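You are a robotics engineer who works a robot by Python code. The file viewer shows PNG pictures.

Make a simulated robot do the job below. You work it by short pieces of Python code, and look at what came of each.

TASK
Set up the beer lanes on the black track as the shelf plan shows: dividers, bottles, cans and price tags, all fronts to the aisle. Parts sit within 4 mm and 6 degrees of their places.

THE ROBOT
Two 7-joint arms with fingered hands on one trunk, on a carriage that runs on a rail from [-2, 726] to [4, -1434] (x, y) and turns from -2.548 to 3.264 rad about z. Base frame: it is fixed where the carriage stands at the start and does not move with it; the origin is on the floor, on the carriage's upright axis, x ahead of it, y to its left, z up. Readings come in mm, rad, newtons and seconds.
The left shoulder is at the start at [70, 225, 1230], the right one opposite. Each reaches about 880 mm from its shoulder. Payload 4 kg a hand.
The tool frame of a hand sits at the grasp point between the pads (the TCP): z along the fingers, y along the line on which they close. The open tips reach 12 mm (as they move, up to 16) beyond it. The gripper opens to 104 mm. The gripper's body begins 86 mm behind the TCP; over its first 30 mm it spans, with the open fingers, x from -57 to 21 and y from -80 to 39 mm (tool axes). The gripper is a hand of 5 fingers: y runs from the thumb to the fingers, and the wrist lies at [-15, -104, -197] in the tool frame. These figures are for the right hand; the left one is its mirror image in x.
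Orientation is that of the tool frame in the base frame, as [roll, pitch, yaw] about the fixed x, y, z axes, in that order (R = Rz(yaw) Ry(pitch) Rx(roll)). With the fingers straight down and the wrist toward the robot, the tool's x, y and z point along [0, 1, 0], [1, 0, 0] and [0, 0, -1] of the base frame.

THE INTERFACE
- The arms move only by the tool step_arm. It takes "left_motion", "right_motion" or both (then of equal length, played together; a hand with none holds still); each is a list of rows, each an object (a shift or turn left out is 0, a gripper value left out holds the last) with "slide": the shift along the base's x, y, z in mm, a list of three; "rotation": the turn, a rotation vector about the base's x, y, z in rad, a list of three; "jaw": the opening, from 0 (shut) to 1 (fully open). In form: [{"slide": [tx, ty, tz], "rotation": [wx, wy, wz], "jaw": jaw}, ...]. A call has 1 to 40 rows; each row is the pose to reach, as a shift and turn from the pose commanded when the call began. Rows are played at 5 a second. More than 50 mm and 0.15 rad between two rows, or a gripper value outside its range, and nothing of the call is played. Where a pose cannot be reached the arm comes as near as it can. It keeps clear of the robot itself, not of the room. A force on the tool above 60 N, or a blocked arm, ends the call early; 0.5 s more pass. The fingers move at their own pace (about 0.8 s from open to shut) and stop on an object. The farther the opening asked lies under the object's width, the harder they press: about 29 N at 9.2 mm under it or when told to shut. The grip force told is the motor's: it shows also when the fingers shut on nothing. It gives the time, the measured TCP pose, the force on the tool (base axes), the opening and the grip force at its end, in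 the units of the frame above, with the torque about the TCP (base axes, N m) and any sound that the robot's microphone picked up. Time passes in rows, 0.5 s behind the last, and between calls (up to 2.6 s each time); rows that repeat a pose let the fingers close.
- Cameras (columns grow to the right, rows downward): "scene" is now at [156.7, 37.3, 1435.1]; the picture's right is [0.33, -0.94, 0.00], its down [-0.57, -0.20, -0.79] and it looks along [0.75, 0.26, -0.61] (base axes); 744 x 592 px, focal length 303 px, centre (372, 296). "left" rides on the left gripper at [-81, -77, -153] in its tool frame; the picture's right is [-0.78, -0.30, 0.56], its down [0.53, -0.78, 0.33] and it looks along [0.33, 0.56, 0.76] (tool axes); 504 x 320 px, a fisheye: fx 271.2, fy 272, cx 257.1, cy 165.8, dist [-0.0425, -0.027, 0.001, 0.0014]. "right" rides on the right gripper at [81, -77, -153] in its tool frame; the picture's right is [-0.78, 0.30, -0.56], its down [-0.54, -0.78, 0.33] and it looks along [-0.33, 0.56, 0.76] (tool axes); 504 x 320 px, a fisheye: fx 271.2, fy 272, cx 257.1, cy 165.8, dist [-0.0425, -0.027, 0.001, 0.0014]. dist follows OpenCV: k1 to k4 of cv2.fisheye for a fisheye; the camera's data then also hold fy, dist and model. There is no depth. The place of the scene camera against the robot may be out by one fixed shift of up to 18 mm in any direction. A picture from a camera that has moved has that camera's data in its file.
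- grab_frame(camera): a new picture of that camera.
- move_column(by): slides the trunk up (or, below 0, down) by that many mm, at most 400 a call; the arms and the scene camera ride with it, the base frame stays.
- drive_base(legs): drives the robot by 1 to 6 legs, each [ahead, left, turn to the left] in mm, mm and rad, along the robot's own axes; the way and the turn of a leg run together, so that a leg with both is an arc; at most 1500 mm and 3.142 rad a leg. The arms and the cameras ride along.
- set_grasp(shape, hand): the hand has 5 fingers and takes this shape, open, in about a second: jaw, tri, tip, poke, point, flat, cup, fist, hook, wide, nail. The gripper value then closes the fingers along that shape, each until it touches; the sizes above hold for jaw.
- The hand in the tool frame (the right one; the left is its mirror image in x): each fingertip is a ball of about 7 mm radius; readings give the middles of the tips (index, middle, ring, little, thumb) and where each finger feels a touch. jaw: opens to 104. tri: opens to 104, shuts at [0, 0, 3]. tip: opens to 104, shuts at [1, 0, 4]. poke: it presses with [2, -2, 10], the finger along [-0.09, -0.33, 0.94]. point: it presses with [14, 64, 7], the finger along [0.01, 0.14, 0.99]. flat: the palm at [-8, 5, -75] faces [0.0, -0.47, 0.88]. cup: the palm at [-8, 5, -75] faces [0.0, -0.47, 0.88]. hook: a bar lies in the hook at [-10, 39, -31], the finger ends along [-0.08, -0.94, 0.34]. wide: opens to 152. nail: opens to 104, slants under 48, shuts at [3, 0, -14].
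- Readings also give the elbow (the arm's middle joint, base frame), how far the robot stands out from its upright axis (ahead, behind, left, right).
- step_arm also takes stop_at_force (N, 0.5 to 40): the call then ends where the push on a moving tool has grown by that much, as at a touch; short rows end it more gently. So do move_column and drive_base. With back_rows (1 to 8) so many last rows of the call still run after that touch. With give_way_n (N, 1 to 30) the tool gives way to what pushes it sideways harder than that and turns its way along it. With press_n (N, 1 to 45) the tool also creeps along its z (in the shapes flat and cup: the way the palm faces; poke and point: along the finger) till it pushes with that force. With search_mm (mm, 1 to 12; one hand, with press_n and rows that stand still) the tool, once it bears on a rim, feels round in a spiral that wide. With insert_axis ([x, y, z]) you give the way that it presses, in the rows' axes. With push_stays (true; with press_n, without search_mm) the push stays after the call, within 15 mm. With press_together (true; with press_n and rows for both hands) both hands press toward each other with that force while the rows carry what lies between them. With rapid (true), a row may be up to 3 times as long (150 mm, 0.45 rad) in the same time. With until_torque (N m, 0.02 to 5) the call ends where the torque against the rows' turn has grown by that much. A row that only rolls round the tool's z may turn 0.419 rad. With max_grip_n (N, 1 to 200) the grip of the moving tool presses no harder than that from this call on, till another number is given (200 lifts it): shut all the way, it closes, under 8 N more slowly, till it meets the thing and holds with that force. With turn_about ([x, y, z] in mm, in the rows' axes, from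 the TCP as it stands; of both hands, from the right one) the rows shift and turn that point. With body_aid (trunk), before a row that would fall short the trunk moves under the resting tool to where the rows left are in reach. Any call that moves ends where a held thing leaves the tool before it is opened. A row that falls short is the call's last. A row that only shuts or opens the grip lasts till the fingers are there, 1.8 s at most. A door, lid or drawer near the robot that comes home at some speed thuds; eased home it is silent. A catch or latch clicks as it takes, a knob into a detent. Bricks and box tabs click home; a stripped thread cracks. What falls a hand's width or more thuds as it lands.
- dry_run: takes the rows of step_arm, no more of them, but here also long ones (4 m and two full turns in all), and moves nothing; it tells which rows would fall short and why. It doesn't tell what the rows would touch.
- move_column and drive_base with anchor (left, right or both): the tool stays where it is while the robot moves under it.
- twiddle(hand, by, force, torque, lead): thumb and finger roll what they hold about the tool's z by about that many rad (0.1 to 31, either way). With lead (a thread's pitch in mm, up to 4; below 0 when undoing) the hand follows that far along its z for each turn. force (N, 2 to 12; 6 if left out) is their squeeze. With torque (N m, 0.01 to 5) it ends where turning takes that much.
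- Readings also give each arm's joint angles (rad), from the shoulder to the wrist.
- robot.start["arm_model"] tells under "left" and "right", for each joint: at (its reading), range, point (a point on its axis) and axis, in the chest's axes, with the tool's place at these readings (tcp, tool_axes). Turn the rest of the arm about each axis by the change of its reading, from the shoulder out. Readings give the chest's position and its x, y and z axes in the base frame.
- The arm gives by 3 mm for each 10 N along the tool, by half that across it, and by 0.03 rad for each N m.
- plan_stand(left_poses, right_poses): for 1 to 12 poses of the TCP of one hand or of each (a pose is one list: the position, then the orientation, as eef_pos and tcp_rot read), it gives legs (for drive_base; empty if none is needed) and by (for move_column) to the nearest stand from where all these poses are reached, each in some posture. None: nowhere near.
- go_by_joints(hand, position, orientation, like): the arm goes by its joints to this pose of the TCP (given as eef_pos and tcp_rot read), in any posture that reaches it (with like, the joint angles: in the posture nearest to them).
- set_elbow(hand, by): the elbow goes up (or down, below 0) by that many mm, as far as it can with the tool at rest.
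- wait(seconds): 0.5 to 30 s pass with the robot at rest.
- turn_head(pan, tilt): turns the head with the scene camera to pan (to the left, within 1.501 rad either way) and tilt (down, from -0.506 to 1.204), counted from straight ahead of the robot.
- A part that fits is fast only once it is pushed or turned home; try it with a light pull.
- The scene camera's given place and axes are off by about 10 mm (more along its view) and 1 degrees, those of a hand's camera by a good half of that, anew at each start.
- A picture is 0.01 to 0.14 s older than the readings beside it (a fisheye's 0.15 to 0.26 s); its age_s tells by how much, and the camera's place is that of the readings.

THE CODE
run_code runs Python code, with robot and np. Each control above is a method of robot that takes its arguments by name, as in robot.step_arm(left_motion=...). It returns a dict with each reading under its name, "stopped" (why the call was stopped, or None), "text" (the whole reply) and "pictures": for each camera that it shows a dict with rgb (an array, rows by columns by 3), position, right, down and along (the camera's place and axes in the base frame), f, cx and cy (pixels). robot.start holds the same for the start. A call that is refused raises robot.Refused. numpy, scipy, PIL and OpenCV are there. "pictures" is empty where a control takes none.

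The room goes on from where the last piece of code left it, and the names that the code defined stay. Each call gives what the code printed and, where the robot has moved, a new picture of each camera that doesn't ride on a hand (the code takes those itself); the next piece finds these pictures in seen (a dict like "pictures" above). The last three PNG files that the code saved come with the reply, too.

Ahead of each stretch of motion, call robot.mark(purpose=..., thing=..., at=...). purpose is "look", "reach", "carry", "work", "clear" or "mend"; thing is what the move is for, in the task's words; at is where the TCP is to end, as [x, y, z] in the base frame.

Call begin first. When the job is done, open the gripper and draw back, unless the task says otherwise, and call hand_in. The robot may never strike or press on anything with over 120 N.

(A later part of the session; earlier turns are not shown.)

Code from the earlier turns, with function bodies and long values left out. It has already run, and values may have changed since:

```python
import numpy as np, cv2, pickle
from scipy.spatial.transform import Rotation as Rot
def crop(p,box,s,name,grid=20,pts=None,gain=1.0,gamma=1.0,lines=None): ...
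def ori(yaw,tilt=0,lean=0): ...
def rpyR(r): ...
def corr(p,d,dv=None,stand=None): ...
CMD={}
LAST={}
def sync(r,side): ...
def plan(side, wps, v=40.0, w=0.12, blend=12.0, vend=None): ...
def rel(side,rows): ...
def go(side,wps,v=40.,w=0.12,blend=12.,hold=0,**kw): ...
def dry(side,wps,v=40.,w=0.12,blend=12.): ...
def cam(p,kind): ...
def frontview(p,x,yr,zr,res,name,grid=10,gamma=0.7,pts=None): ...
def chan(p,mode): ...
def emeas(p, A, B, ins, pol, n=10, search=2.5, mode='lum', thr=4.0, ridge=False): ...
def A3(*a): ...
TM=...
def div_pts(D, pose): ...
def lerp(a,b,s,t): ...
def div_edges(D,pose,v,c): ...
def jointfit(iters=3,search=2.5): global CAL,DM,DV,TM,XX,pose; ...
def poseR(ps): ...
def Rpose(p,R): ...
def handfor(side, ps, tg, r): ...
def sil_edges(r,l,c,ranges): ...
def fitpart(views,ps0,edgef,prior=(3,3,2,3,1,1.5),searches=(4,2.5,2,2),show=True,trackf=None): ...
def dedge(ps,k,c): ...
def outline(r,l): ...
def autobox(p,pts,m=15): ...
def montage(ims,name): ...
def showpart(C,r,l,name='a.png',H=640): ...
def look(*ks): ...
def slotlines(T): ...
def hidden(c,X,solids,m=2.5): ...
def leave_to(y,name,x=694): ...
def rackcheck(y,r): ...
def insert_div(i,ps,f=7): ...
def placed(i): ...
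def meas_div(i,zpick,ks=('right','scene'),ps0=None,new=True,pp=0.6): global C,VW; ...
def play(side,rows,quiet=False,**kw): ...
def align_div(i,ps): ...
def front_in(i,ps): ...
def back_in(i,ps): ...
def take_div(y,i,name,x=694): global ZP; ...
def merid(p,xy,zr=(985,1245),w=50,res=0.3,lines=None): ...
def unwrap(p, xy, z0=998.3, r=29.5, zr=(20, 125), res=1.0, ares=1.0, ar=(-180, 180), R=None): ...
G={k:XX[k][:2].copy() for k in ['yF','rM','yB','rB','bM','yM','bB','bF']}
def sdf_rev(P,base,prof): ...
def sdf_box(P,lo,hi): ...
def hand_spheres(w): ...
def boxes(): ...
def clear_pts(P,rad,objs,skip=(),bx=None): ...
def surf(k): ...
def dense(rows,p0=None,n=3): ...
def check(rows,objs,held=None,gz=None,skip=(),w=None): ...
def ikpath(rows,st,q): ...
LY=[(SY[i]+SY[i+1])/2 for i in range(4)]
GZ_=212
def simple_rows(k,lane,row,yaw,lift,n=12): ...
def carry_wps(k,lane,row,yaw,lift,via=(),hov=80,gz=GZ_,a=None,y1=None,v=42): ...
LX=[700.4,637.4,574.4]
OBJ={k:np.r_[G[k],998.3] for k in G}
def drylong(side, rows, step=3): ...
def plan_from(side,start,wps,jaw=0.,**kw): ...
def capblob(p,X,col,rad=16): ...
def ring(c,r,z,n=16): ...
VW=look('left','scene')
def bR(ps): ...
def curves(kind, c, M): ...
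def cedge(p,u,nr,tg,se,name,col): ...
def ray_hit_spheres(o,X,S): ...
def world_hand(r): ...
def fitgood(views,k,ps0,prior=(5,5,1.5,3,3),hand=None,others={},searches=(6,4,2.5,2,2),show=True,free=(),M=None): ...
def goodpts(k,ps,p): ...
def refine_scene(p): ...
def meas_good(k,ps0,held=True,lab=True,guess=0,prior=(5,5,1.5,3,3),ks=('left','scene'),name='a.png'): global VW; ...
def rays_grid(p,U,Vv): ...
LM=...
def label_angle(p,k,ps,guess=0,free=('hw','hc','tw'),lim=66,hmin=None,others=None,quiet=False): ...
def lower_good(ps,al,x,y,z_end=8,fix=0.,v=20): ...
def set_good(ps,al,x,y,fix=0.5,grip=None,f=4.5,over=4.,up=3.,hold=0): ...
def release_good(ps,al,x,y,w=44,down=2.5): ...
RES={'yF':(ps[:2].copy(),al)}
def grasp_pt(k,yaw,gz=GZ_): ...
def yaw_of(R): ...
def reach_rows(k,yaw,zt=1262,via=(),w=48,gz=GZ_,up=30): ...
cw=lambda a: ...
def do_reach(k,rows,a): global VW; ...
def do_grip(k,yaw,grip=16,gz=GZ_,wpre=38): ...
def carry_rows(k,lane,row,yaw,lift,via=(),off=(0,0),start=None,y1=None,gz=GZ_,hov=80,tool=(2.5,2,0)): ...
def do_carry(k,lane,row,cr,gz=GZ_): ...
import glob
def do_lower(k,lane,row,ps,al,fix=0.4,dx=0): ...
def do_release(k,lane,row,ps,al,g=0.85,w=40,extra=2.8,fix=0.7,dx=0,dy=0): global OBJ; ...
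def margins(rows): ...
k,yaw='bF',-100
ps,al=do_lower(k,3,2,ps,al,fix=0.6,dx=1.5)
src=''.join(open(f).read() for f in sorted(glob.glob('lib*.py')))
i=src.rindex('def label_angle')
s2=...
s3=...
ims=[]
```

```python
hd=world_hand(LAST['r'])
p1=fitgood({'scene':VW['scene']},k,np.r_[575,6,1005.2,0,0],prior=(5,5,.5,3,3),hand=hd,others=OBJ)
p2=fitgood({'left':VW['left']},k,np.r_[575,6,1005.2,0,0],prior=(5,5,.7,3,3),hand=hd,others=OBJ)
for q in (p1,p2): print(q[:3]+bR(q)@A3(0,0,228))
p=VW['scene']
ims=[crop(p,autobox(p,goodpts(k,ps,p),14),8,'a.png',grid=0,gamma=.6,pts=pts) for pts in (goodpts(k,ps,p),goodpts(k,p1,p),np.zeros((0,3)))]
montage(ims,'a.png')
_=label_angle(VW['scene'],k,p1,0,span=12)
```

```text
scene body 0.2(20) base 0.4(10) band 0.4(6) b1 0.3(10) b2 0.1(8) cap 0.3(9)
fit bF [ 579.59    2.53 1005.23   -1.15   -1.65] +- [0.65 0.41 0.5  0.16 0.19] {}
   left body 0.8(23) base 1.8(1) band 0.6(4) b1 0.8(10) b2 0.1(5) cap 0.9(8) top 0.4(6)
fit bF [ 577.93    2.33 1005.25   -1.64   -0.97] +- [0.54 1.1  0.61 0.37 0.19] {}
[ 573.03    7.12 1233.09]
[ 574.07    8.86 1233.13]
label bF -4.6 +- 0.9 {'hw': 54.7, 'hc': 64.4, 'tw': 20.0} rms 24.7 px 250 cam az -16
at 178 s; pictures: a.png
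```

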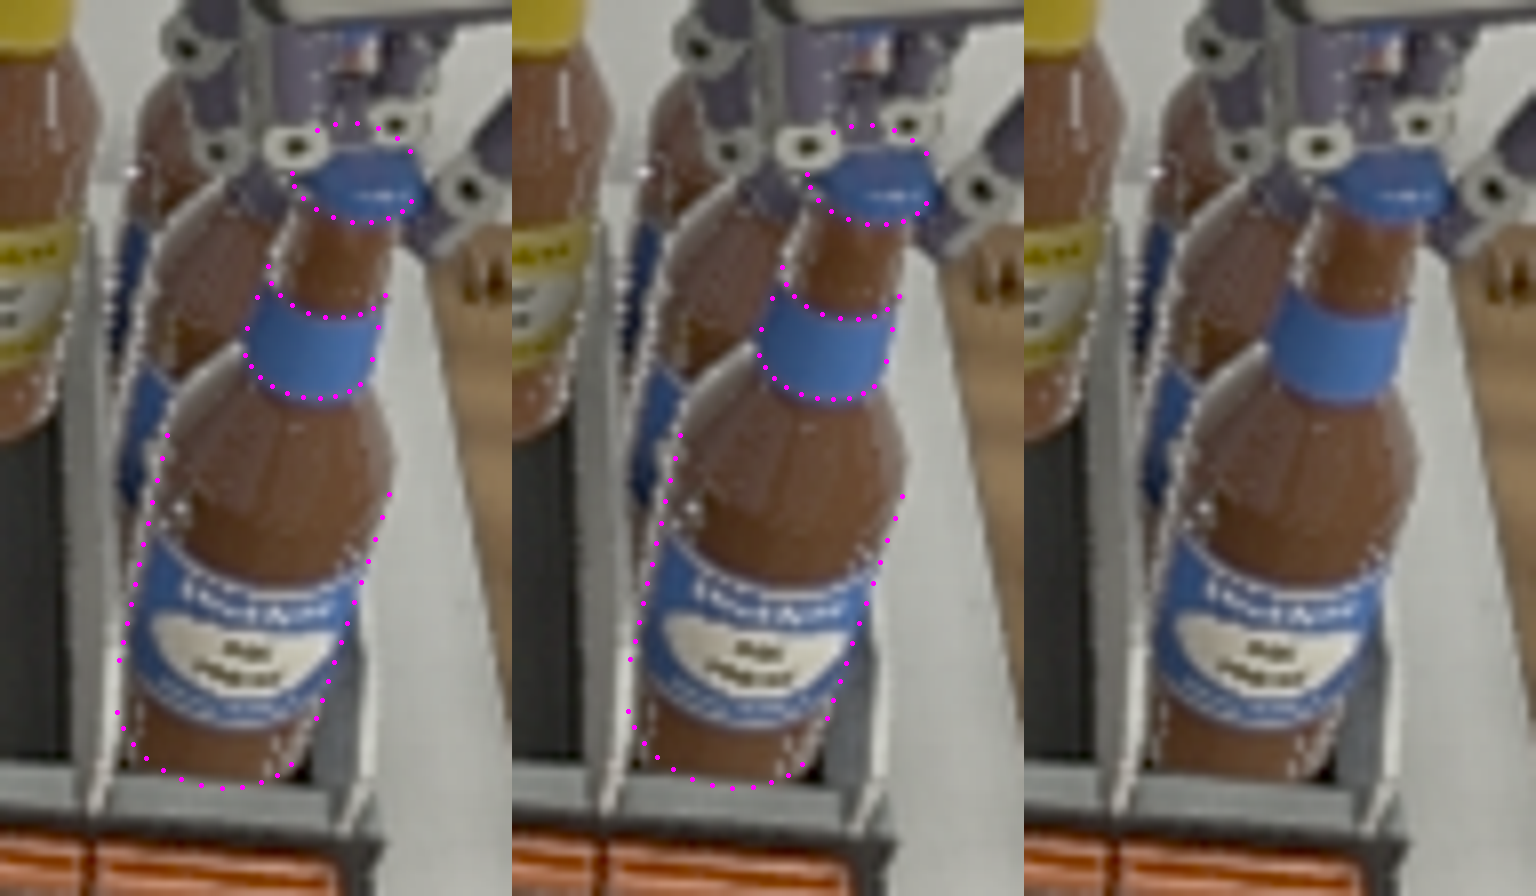

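```python
j=src.rindex('def fitgood'); f2=src[j:src.index('def goodpts',j)]
f2=f2.replace("                u=proj(p,Xw); tg=","                if sdf_box(Xw+np.linspace(0,120,121)[:,None]*dw,(526,-40,990),(542,265,1022.5)).min()<2.5: continue\n                u=proj(p,Xw); tg=")
exec(f2)
p0=fitgood(VW,k,np.r_[575,6,1005.2,0,0],prior=(5,5,1.5,3,3),hand=hd,others=OBJ)
p1=fitgood({'scene':VW['scene']},k,np.r_[575,6,1005.2,0,0],prior=(5,5,.5,3,3),hand=hd,others=OBJ)
for q in (p0,p1):
    print(q[:3]+bR(q)@A3(0,0,228)); _=label_angle(VW['scene'],k,q,0,span=12)
ims=[crop(p,autobox(p,goodpts(k,ps,p),14),8,'a.png',grid=0,gamma=.6,pts=pts) for pts in (goodpts(k,p0,p),goodpts(k,p1,p))]
pl=VW['left']; ims.append(crop(pl,autobox(pl,goodpts(k,ps,pl),14),5,'a.png',grid=0,gamma=.6,pts=goodpts(k,p0,pl)))
montage(ims,'a.png')
```

```text
left body 1.0(21) base 1.7(1) band 0.6(4) b1 0.9(10) b2 0.2(5) cap 0.9(7) top 0.7(6)
   scene body 0.3(19) base 0.4(3) band 0.2(6) b1 0.4(10) b2 0.1(8) cap 0.5(9)
fit bF [ 578.17    2.46 1005.44   -1.41   -1.16] +- [0.44 0.39 0.23 0.14 0.14] {}
   scene body 0.4(20) base 0.2(1) band 0.4(6) b1 0.1(10) b2 0.1(8) cap 0.2(9)
fit bF [ 575.19    4.44 1005.2    -0.59   -0.43] +- [1.58 0.7  0.5  0.23 0.45] {}
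[ 573.54    8.08 1233.33]
label bF -5.1 +- 0.9 {'hw': 54.2, 'hc': 65.2, 'tw': 20.7} rms 24.8 px 254 cam az -15
[ 573.46    6.79 1233.18]
label bF -4.1 +- 0.8 {'hw': 53.8, 'hc': 68.2, 'tw': 20.5} rms 23.8 px 264 cam az -16
at 178 s; pictures: a.png
```

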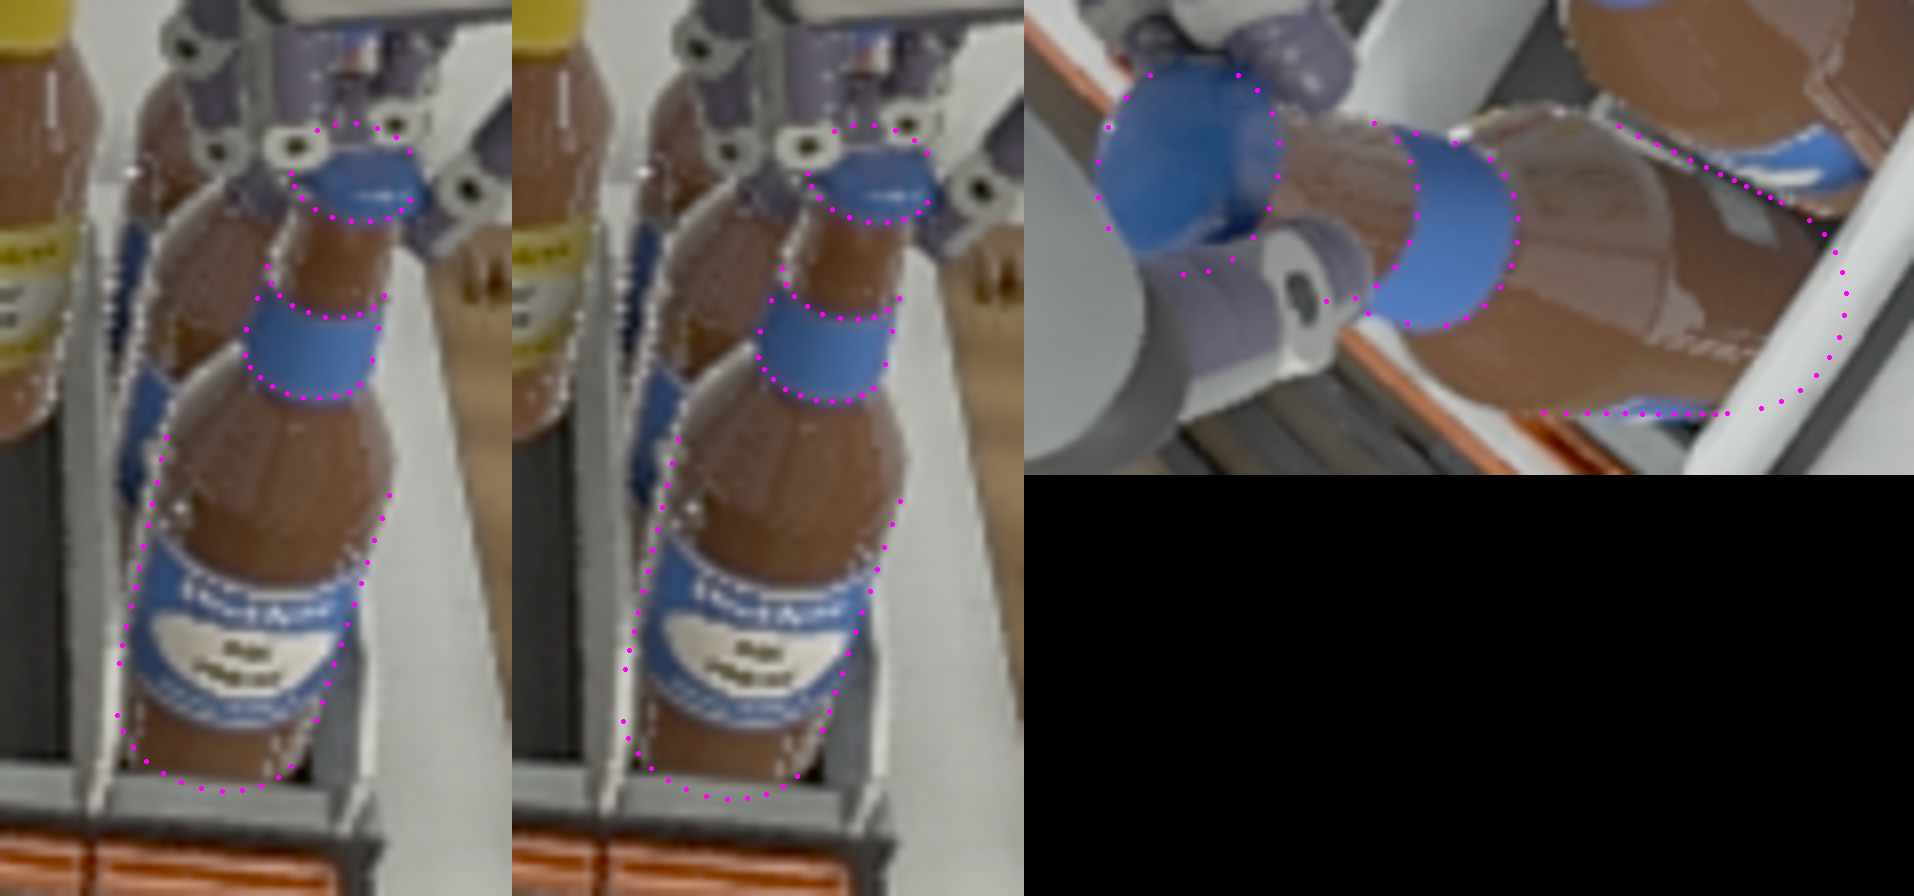

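```python
ps=np.r_[575.6,4.2,1005.2,-0.7,-0.5]
ps,al=do_release(k,3,2,ps,-3.8,g=0.8,w=46,fix=0.3,dx=0.4)
```

```text
t 179.4 n 3 stop  pos [ 578.3    5.3 1218.2] err [-1.34  1.32  2.75] rerr [-0.22  0.07  0.44] F [1.1, 0.2, 2.5] T [0.01, -0.02, 0.0] w 15.7 gf 16.5
     left_touch [[-5.0, 8.5, 4.1], [6.7, 14.0, 3.7], None, None, [1.2, -9.9, 2.9]]
   left body 1.0(17) base 0.1(3) band 0.8(5) b1 0.2(10) b2 0.2(8) cap 0.3(10) top 1.0(6)
   scene body 0.6(18) band 0.2(6) b1 0.1(10) b2 0.1(8) cap 0.2(9)
fit bF [ 573.24    8.71 1003.54   -0.11    0.07] +- [0.29 0.27 0.2  0.08 0.08] {}
top at [ 573.53    9.14 1231.54]
label bF 2.0 +- 0.9 {'hw': 53.5, 'hc': 69.1, 'tw': 22.0} rms 23.2 px 263 cam az -16
at 183 s; pictures: scene, a.png
```

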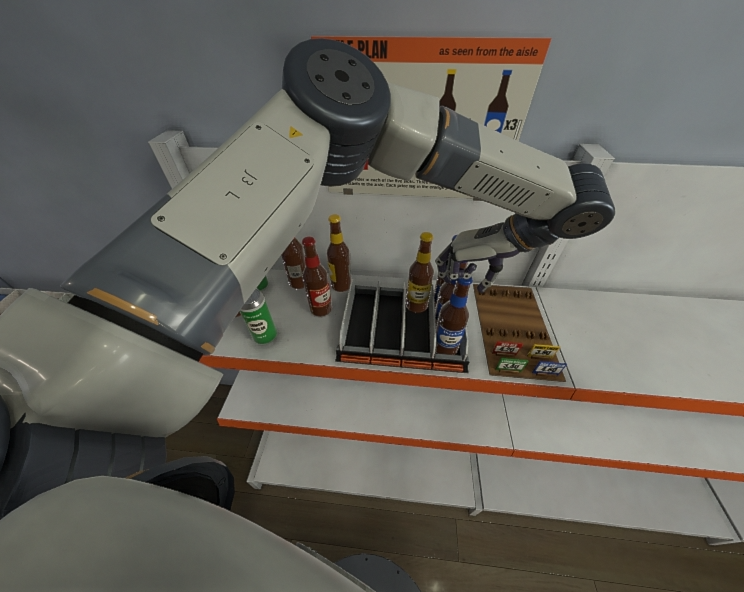

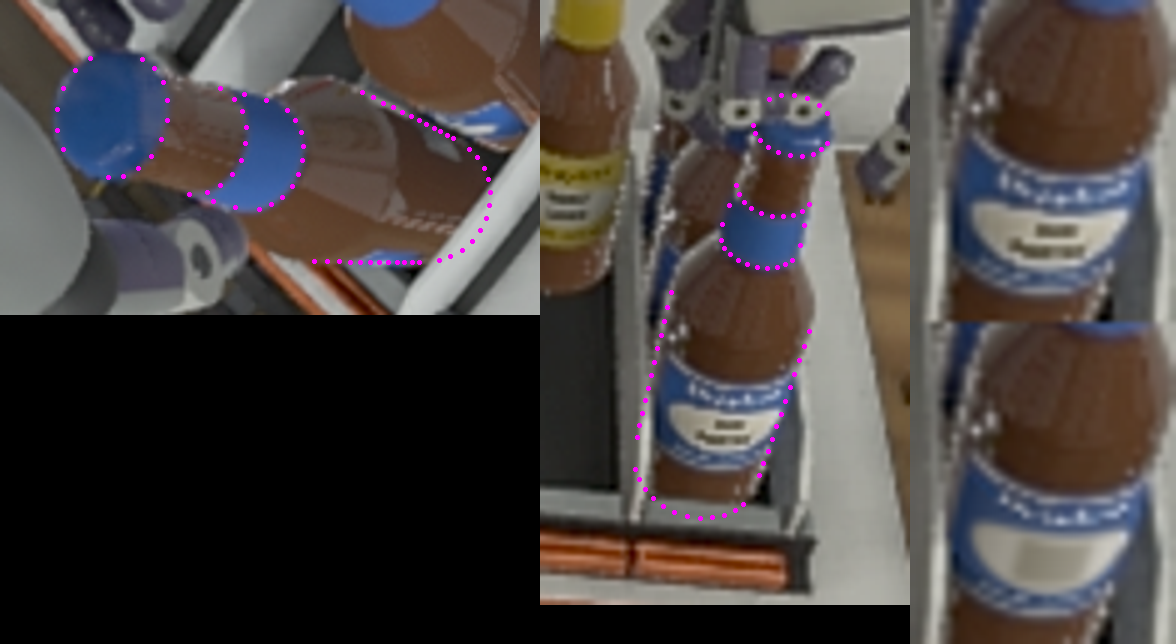

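```python
def grasp_pt(k,yaw,gz=GZ_): return np.r_[G[k],998.3+gz]-ori(yaw)@A3(-0.3,1.0,0)
k,yaw='yB',-50
rows,a=reach_rows(k,yaw)
print(len(rows),check(rows[:3],OBJ), check(rows[3:],OBJ), drylong('left',rows,2))
cr=carry_rows(k,2,1,yaw,95,[(745,230,95),(640,160,95)],off=(-6,0),start=a,tool=(0.5,1.5,0))
print(len(cr),check(cr,OBJ,k,GZ_,w=25))
low=[(cr[-1][0]+[6,0,-z],cr[-1][1],40/104) for z in (10,30,60,80)]
print(check(low,OBJ,k,GZ_),margins(rows+cr+low))
for q in cr: print(q[0],round(yaw_of(q[1])))
```

```text
every row is in reach
left 
19 ((np.float64(6.1), 'bF', 0.0), (1000000000.0,)) ((np.float64(10.6), 'yB', 15.0), (1000000000.0,)) True
15 ((np.float64(27.6), 'wall', 0.3333333333333333), (np.float64(11.1), 'bM', 14.0))
((np.float64(11.0), 'yF', 3.0), (np.float64(2.2), 'div3', 0.3333333333333333)) (np.float64(0.0), array([1.  , 0.55, 0.49, 0.64, 1.17, 0.19, 0.41]), array([ 1.77,  0.56, -1.89,  1.66,  1.15, -1.66,  2.08]))
[ 760.34  293.   1218.79] -50
[ 760.34  293.   1232.66] -50
[ 760.34  293.   1254.2 ] -47
[ 760.13  292.16 1284.59] -39
[ 756.76  278.31 1303.41] -31
[ 748.98  249.04 1305.29] -24
[ 732.88  223.46 1305.3 ] -16
[ 706.47  204.32 1305.3 ] -8
[ 679.52  186.34 1305.3 ] 0
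[ 653.65  167.69 1305.33] 7
[ 638.74  141.64 1305.61] 15
[ 634.29  110.01 1306.11] 23
[ 631.19   82.81 1305.21] 29
[ 630.39   75.85 1299.51] 31
[ 630.37   75.68 1294.7 ] 31
at 183 s; pictures: scene
```

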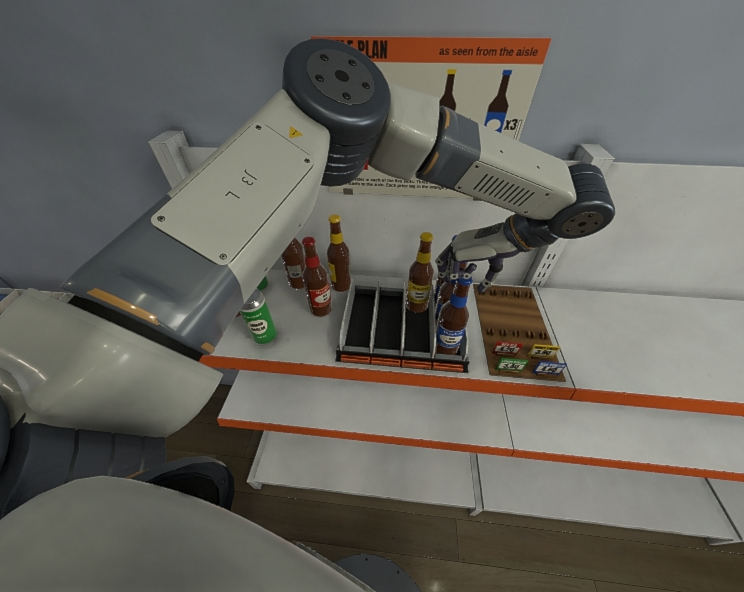

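```python
c=do_reach(k,rows,a)
print('corrected',c[:2]-(ori(yaw)@A3(-1.7,0.7,0))[:2])
```

```text
t 186.7 n 20 stop  pos [ 759.6  292.4 1236.2] err [-0.74 -0.6  -1.1 ] rerr [0.4  0.11 0.22] F [1.4, 0.2, 0.7] T [0.01, 0.01, 0.03] w 47.9 gf 0.1
[1.904, 1.166, -2.033, 1.319, 1.972, -0.85, -0.407] [423.7, 534.7, 1469.4]
cap [ 758.07  290.84 1223.5 ] model [760.75 292.04]
corrected [758.92 292.47]
at 187 s; pictures: scene, a.png
```

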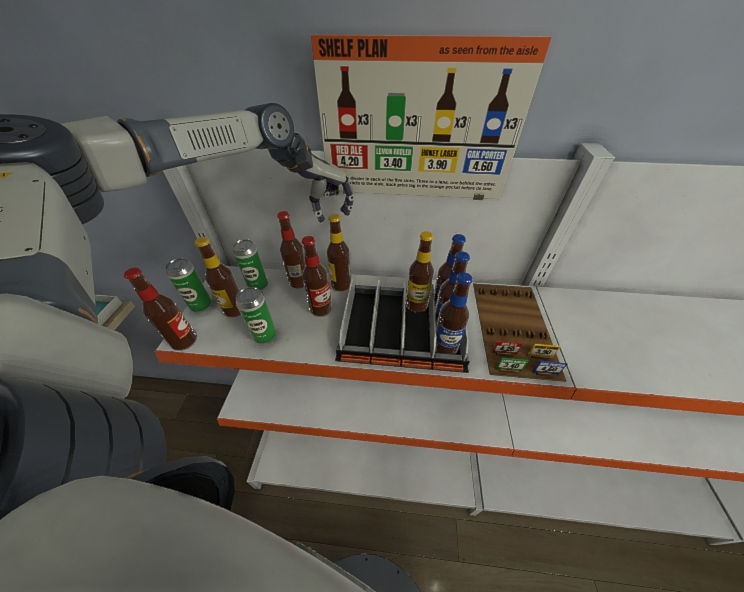

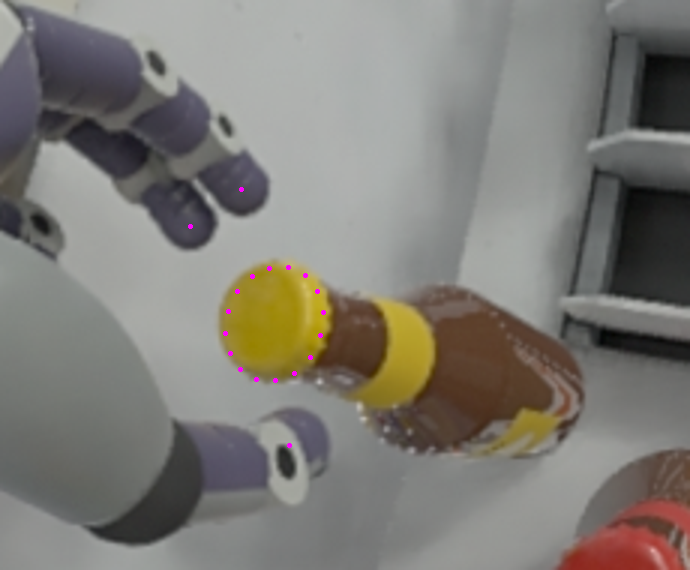

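```python
CANS=corr(look('scene')['scene'],np.zeros(6),DV['S7'])
G[k]=A3(760.0,292.2)
r=do_grip(k,yaw)
cr=carry_rows(k,2,1,yaw,95,[(745,230,95),(640,160,95)],off=(-6,1),tool=(0.5,1.5,0))
print(check(cr,OBJ,k,GZ_,w=25))
ps,al=do_carry(k,2,1,cr)
```

```text
t 189.2 n 4 stop  pos [ 759.7  294.8 1209.5] err [ 0.11  1.64 -0.8 ] rerr [0.44 0.07 0.22] F [1.0, -0.8, 0.5] T [-0.01, 0.01, 0.02] w 20.8 gf 15.6
     left_touch [[-6.2, 12.4, 3.8], [7.3, 13.4, 3.7], None, None, [0.4, -11.8, 3.1]]
[[-8.8, 16.8, 4.8], [9.0, 17.9, 3.8], [24.5, -6.2, -61.8], [35.9, -7.3, -66.5], [0.1, -16.8, 2.9]]
((np.float64(28.3), 'wall', 0.0), (np.float64(12.1), 'bM', 14.0))
t 193.5 n 17 stop  pos [ 631.4   75.7 1294.6] err [ 1.03 -0.98 -0.1 ] rerr [0.05 0.47 0.35] F [0.09, 0.03, -5.5] T [-0.04, -0.01, -0.01] w 20.5 gf 16.4
     left_touch [[-7.6, 13.2, 3.9], [6.2, 13.5, 4.3], None, None, [0.9, -13.0, 2.9]]
[2.056, 0.518, -2.058, 1.655, 1.401, -1.609, 2.04] [[-8.8, 16.8, 4.8], [9.0, 17.9, 3.8], [25.5, -3.7, -66.6], [36.7, -4.8, -71.3], [0.1, -16.8, 2.9]]
   left body 0.8(23) base 1.3(6) band 0.6(4) b1 0.8(10) b2 0.4(6) cap 0.5(10) top 0.6(6)
   scene body 0.2(23) base 0.6(11) band 0.3(5) b1 0.2(10) b2 0.3(8) cap 0.1(7) top 0.2(4)
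fit yB [ 633.59   72.75 1083.05   -1.43   -0.26] +- [0.31 0.29 0.21 0.1  0.11] {}
top at [ 632.54   78.44 1310.97]
label yB -4.6 +- 0.7 {'hw': 53.8, 'hc': 68.4, 'tw': 20.3} rms 18.5 px 309 cam az -6
at 194 s; pictures: scene, a.png
```

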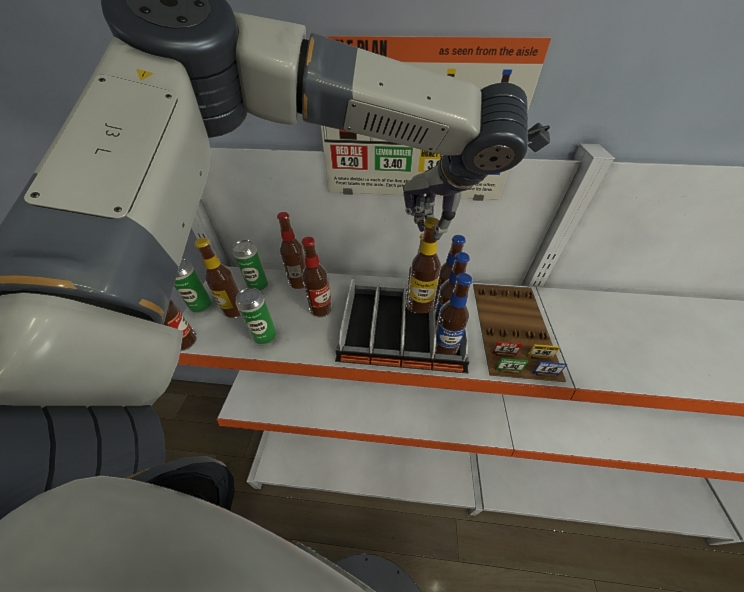

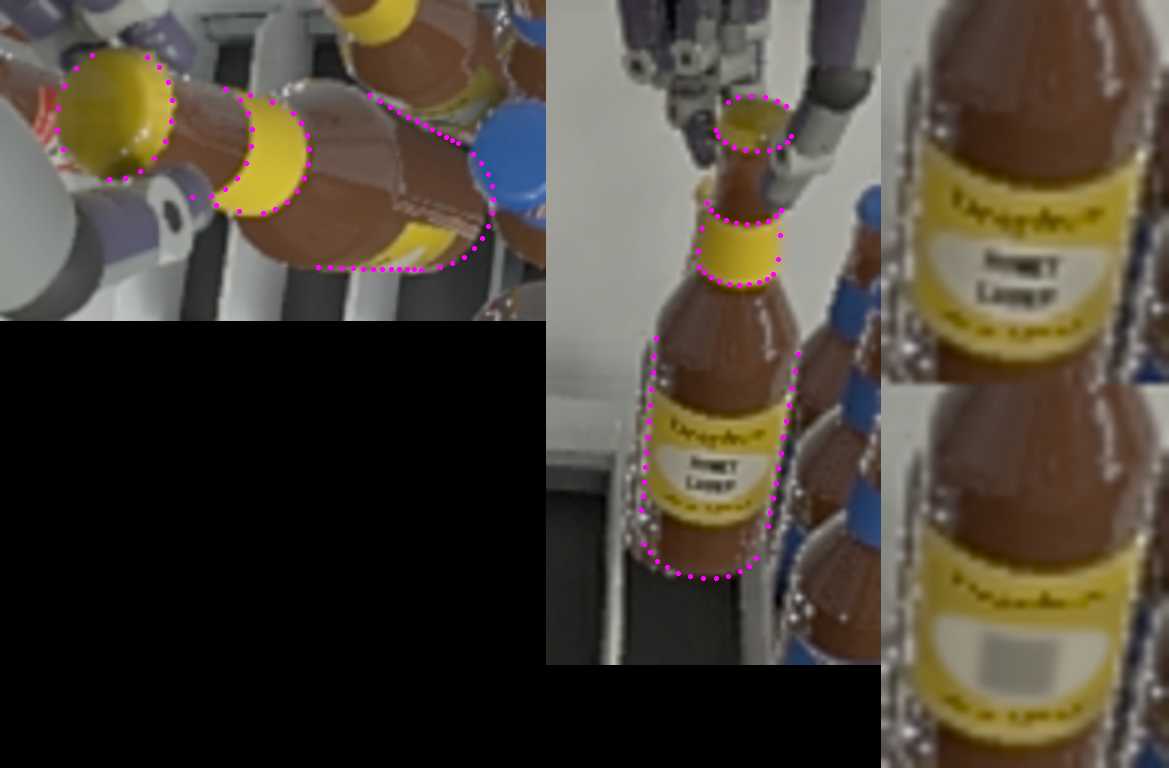

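```python
def do_lower(k,lane,row,ps,al,fix=0.4,dx=0,dy=0):
    W=lower_good(ps,al,LX[row]+dx,LY[lane]+dy,z_end=2.5,fix=fix)
    r=go('left',W,blend=5,hold=1); print(r['left_fingertips'])
    return meas_good(k,A3(LX[row]+dx,LY[lane],TM['zf']+2.5,ps[3]*(1-fix)*.5,ps[4]*(1-fix)*.5))
ps,al=do_lower(k,2,1,ps,al,dx=0.8,dy=-0.8)
```

```text
t 195.4 n 8 stop  pos [ 635.4   77.3 1217.1] err [ 0.09 -0.45  0.01] rerr [0.17 0.49 0.36] F [0.2, -0.1, -5.8] T [0.01, 0.0, -0.03] w 20.4 gf 15.8
     left_touch [[-6.9, 12.8, 4.0], [5.3, 12.7, 4.2], None, None, [1.3, -11.4, 2.7]]
[[-8.8, 16.8, 4.8], [9.0, 17.9, 3.8], [25.5, -3.7, -66.6], [36.7, -4.8, -71.3], [0.1, -16.8, 2.9]]
   left body 0.3(14) base 0.7(2) band 0.8(4) b1 1.1(10) b2 0.5(6) cap 0.4(10) top 0.4(6)
   scene body 0.3(21) base 0.3(11) band 0.3(5) b1 0.2(10) b2 0.3(8) cap 0.4(8) top 0.2(4)
fit yB [ 635.74   77.46 1006.16   -0.79    0.28] +- [0.34 0.35 0.24 0.12 0.12] {}
top at [ 636.87   80.6  1234.14]
label yB 2.9 +- 1.0 {'hw': 52.0, 'hc': 68.7, 'tw': 20.1} rms 16.6 px 241 cam az -6
at 195 s; pictures: scene, a.png
```

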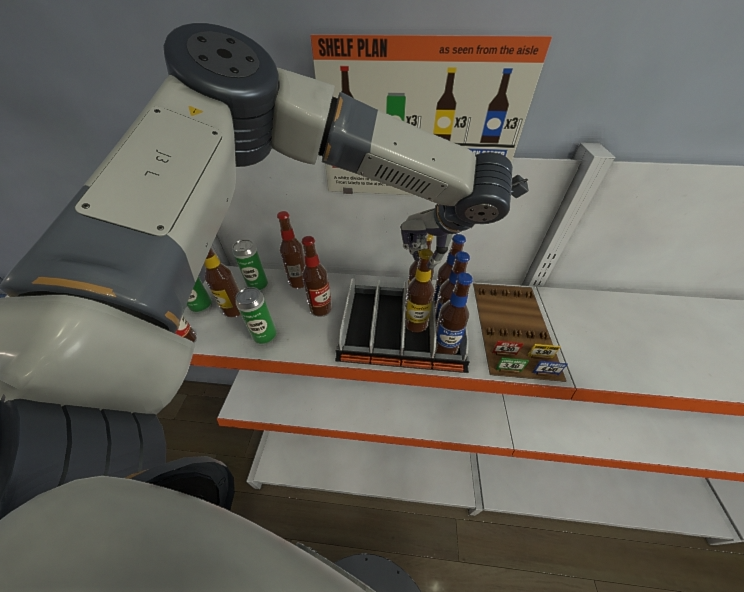

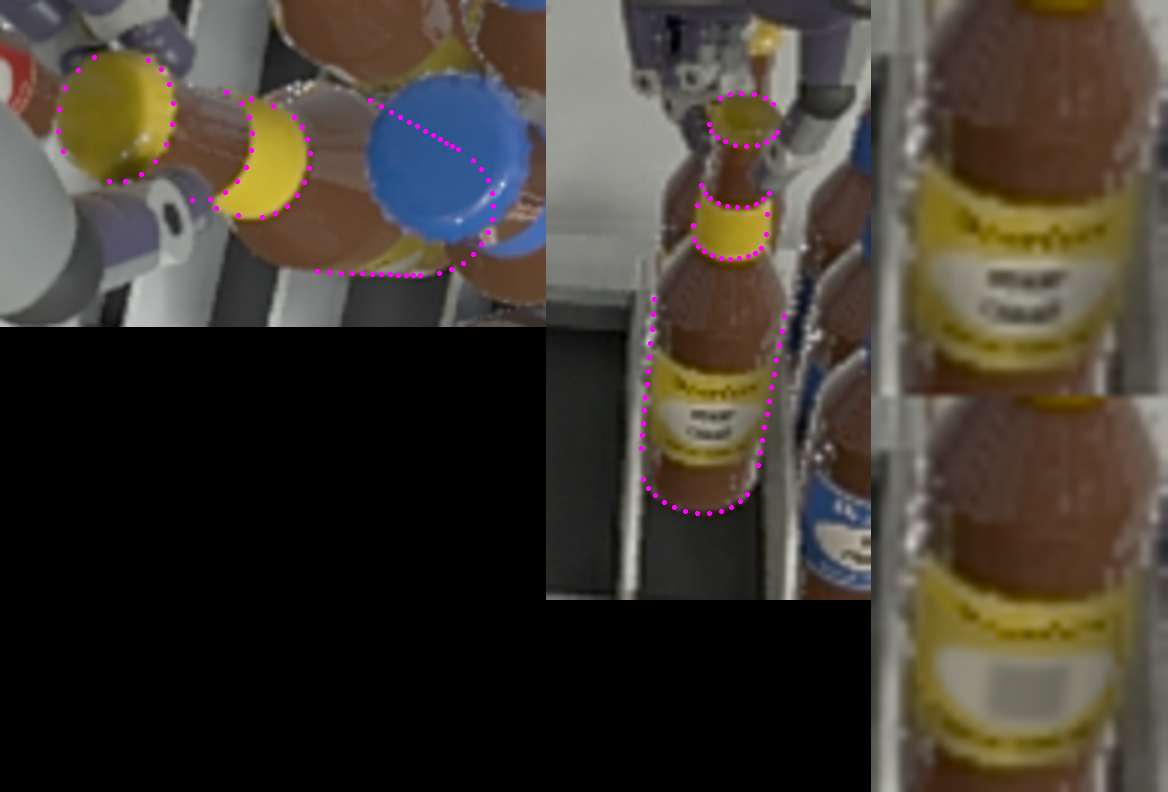

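```python
ps,al=do_release(k,2,1,ps,1.5,g=0.7,w=40,fix=0.3,dy=-1.2)
```

```text
t 196.4 n 3 stop  pos [ 635.7   76.  1215.1] err [-0.43  0.35  4.06] rerr [-0.29 -0.09  0.25] F [1.3, -0.1, 2.3] T [0.06, -0.02, -0.01] w 20.5 gf 15.8
     left_touch [[-6.7, 12.6, 3.3], [6.0, 13.2, 3.1], None, None, [1.1, -12.2, 3.1]]
   left body 0.6(12) base 0.3(2) band 0.7(5) b1 0.6(10) b2 0.5(8) cap 0.4(10) top 0.9(6)
   scene body 0.8(18) base 0.4(11) band 0.3(5) b1 0.5(10) b2 0.5(8) cap 0.5(9) top 0.3(4)
fit yB [ 640.1    77.38 1003.52   -0.07    0.05] +- [0.25 0.27 0.23 0.08 0.08] {}
top at [ 640.31   77.66 1231.52]
label yB 5.7 +- 1.2 {'hw': 52.1, 'hc': 68.4, 'tw': 21.1} rms 17.9 px 240 cam az -6
at 199 s; pictures: scene, a.png
```

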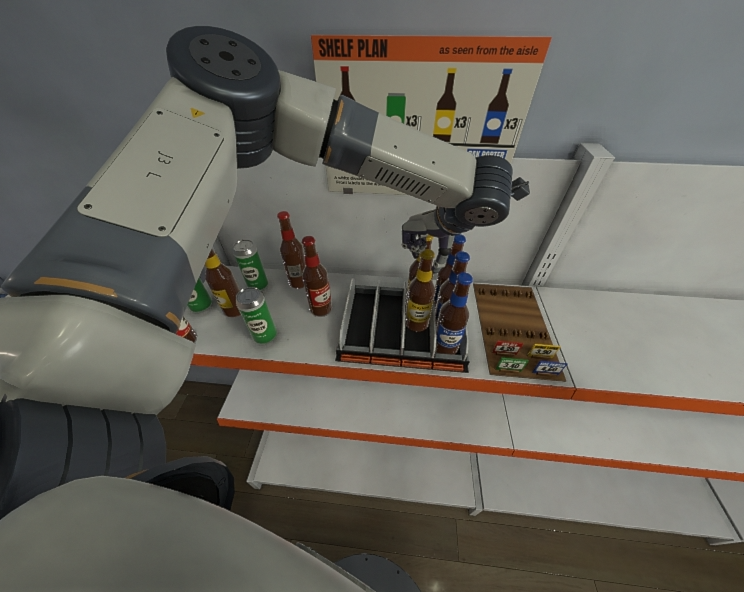

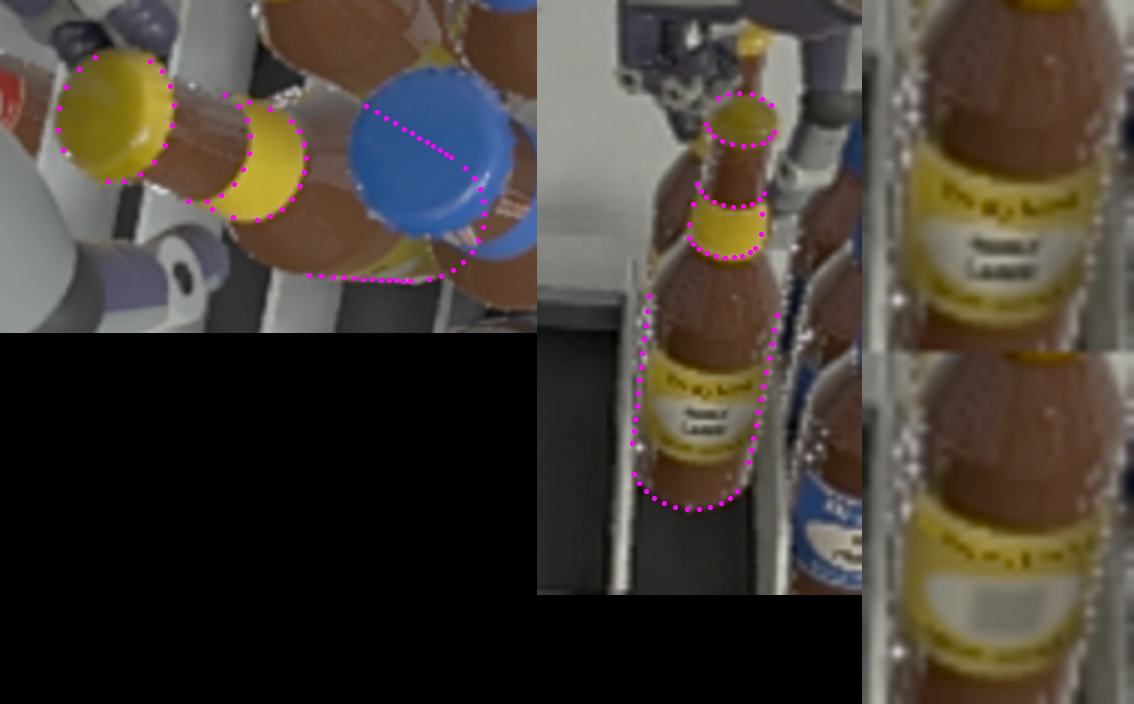

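```python
def per_cam(k,ps,views=None,prior=(5,5,.3,.05,.05),zf=None):
    views=views or VW; hd=world_hand(LAST['r']); ims=[]; out={}
    for v,p in views.items():
        q=fitgood({v:p},k,np.r_[ps[:2],TM['zf'] if zf is None else zf,0,0],prior=prior,hand=hd,others=OBJ)
        ims.append(crop(p,autobox(p,goodpts(k,q,p),14),7 if v=='scene' else 4,'a.png',grid=0,gamma=.7,pts=goodpts(k,q,p)))
        if v=='scene':
            c_,_,I=label_angle(p,k,q,0,span=12); ims.append(I); out['al']=c_
        out[v]=q
    montage(ims,'a.png'); return out
o=per_cam(k,ps)
for i_ in range(2):
    pp=corr(look('scene')['scene'],np.zeros(6),DV['S7']); q=fitgood({'scene':pp},k,np.r_[ps[:2],TM['zf'],0,0],prior=(5,5,.3,.05,.05),hand=world_hand(LAST['r']),others=OBJ); label_angle(pp,k,q,0,span=12)
```

```text
left body 0.7(12) base 0.5(2) band 0.7(5) b1 0.2(10) b2 0.2(8) cap 0.2(10) top 0.7(6)
fit yB [ 640.36   78.23 1003.13   -0.      0.04] +- [0.21 0.3  0.28 0.05 0.05] {}
   scene body 0.5(22) base 0.5(11) band 0.6(5) b1 0.1(10) b2 0.1(7) cap 0.1(9) top 0.3(4)
fit yB [ 640.06   75.84 1002.79   -0.01   -0.02] +- [0.44 0.23 0.29 0.05 0.05] {}
label yB 1.5 +- 1.2 {'hw': 51.4, 'hc': 69.1, 'tw': 20.7} rms 17.5 px 233 cam az -7
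   scene body 0.5(22) base 0.5(11) band 0.5(5) b1 0.1(10) b2 0.1(7) cap 0.1(9) top 0.3(4)
fit yB [ 640.04   75.87 1002.79   -0.01   -0.02] +- [0.44 0.23 0.29 0.05 0.05] {}
label yB 1.6 +- 1.2 {'hw': 51.4, 'hc': 69.2, 'tw': 20.7} rms 17.5 px 233 cam az -7
   scene body 0.5(22) base 0.5(11) band 0.5(5) b1 0.1(10) b2 0.1(7) cap 0.1(9) top 0.4(4)
fit yB [ 640.07   75.87 1002.79   -0.01   -0.02] +- [0.44 0.23 0.29 0.05 0.05] {}
label yB 1.7 +- 1.2 {'hw': 51.4, 'hc': 69.2, 'tw': 20.7} rms 17.5 px 233 cam az -7
at 199 s; pictures: a.png
```

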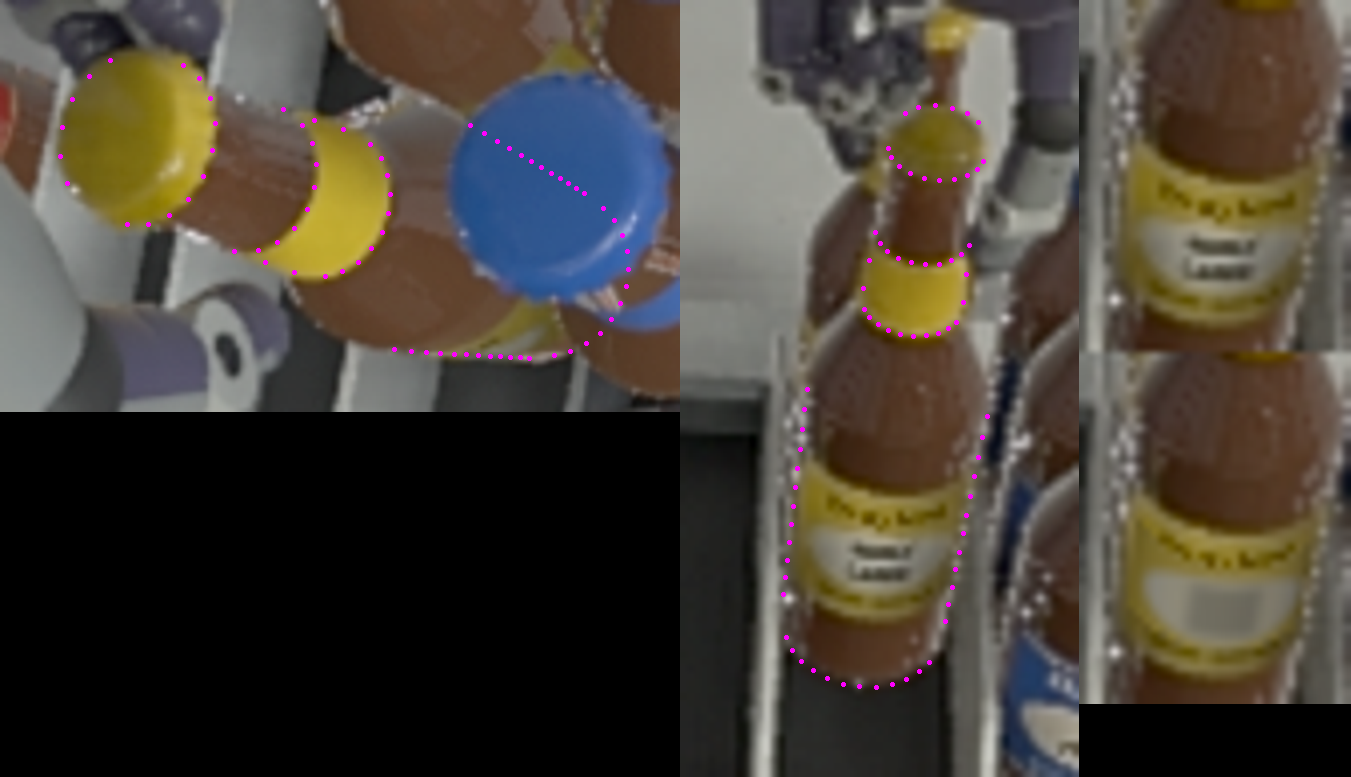

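```python
r=LAST['r']; print(r['left_eef_pos'],CMD['left'][0],r['left_joint angles'],r['left_contact_force'],r['chest position'],np.degrees(Rot.from_matrix(rpyR(r['left_tcp_rot'])@CMD['left'][1].T).as_rotvec()))
RES[k]=(A3(640.1,76.8),1.6); OBJ[k]=A3(640.1,76.8,1002.9)
```

```text
[636.4, 75.1, 1214.9] [ 636.13   75.65 1211.04] [1.923, 0.476, -2.119, 1.621, 1.325, -1.543, 2.164] [0.6, 0.4, -0.6] [-0.6, 149.9, 1426.7] [-0.26  0.07  0.25]
at 199 s; pictures: none, as the robot has not moved
```

```python
print(TM)
OB2={q:v for q,v in OBJ.items() if q!='yB'}
for q in ('yF','bB','bM','bF'):
    x_=fitgood({'scene':CANS},q,np.r_[OBJ[q][:2],TM['zf'],0,0],prior=(5,5,.05,.02,.02),others=OB2)
    x_=fitgood({'left':VW['left']},q,np.r_[OBJ[q][:2],TM['zf'],0,0],prior=(5,5,.05,.02,.02),others=OBJ,hand=world_hand(LAST['r'])) if q in('yF','bM') else None
p=CANS
L=[]
for x_ in (528.6,541.5,733.3): L.append([(x_,-30,1022),(x_,255,1022)])
L.append([(733.3,-30,1002.8),(733.3,255,1002.8)])
pts=np.vstack([np.linspace(a_,b_,30) for a_,b_ in L])
crop(p,(330,262,480,380),9,'a.png',gamma=.55,grid=0,pts=pts)
```

```text
{'x0': np.float64(511.6070413326699), 'yR': np.float64(-39.23107512221872), 'yL': np.float64(263.28465180913383), 'zs': np.float64(998.3798969382308), 'zf': np.float64(1002.913010204911), 'xa': np.float64(528.6019797458566), 'xb': np.float64(541.5218857797157), 'zt': np.float64(1022.2120434480738), 'xc': np.float64(733.2839939706545), 'xd': np.float64(750.9159822482484), 'zd': np.float64(1017.6187480987862), 'y0': np.float64(251.6281103502931), 'pitch': np.float64(69.87066421228975), 'yaw': np.float64(0.14571313506586192), 'xs': np.float64(498.93632854163815), 'xw': np.float64(815.0), 'xo': np.float64(517.0), 'xi': np.float64(527.0), 'zo': np.float64(1025.4488627807186), 'xm':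 np.float64(522.581385504592)}
   scene body 0.5(23) base 0.2(11) band 0.1(6) b1 0.1(10) b2 0.1(8) cap 0.2(10) top 0.5(6)
fit yF [ 703.66   76.78 1002.91   -0.     -0.  ] +- [0.31 0.2  0.05 0.02 0.02] {}
   left body 0.8(8) band 0.5(6) b1 0.1(10) b2 0.3(8) cap 0.2(10) top 0.5(6)
fit yF [ 704.45   79.09 1002.92   -0.      0.  ] +- [0.19 0.2  0.05 0.02 0.02] {}
   scene body 0.0(7) band 0.3(3) b1 0.1(5) b2 0.1(4) cap 0.2(10) top 0.2(6)
fit bB [ 699.71    7.75 1002.91   -0.      0.  ] +- [0.42 0.28 0.05 0.02 0.02] {}
   scene body 0.9(8) band 0.2(3) b1 0.1(5) b2 0.2(4) cap 0.1(8) top 0.1(6)
fit bM [ 638.88    7.17 1002.91    0.     -0.  ] +- [0.38 0.29 0.05 0.02 0.02] {}
   left body 0.4(24) base 0.8(9) band 1.2(5) b1 0.2(10) b2 0.4(8) cap 0.5(10) top 2.0(6)
fit bM [ 639.16    7.85 1002.92   -0.01    0.01] +- [0.14 0.14 0.05 0.02 0.02] {}
   scene body 0.8(17) band 0.2(6) b1 0.1(10) b2 0.0(8) cap 0.3(9) top 0.1(6)
fit bF [ 573.8     9.15 1002.91   -0.      0.  ] +- [0.27 0.2  0.05 0.02 0.02] {}
at 199 s; pictures: a.png
```

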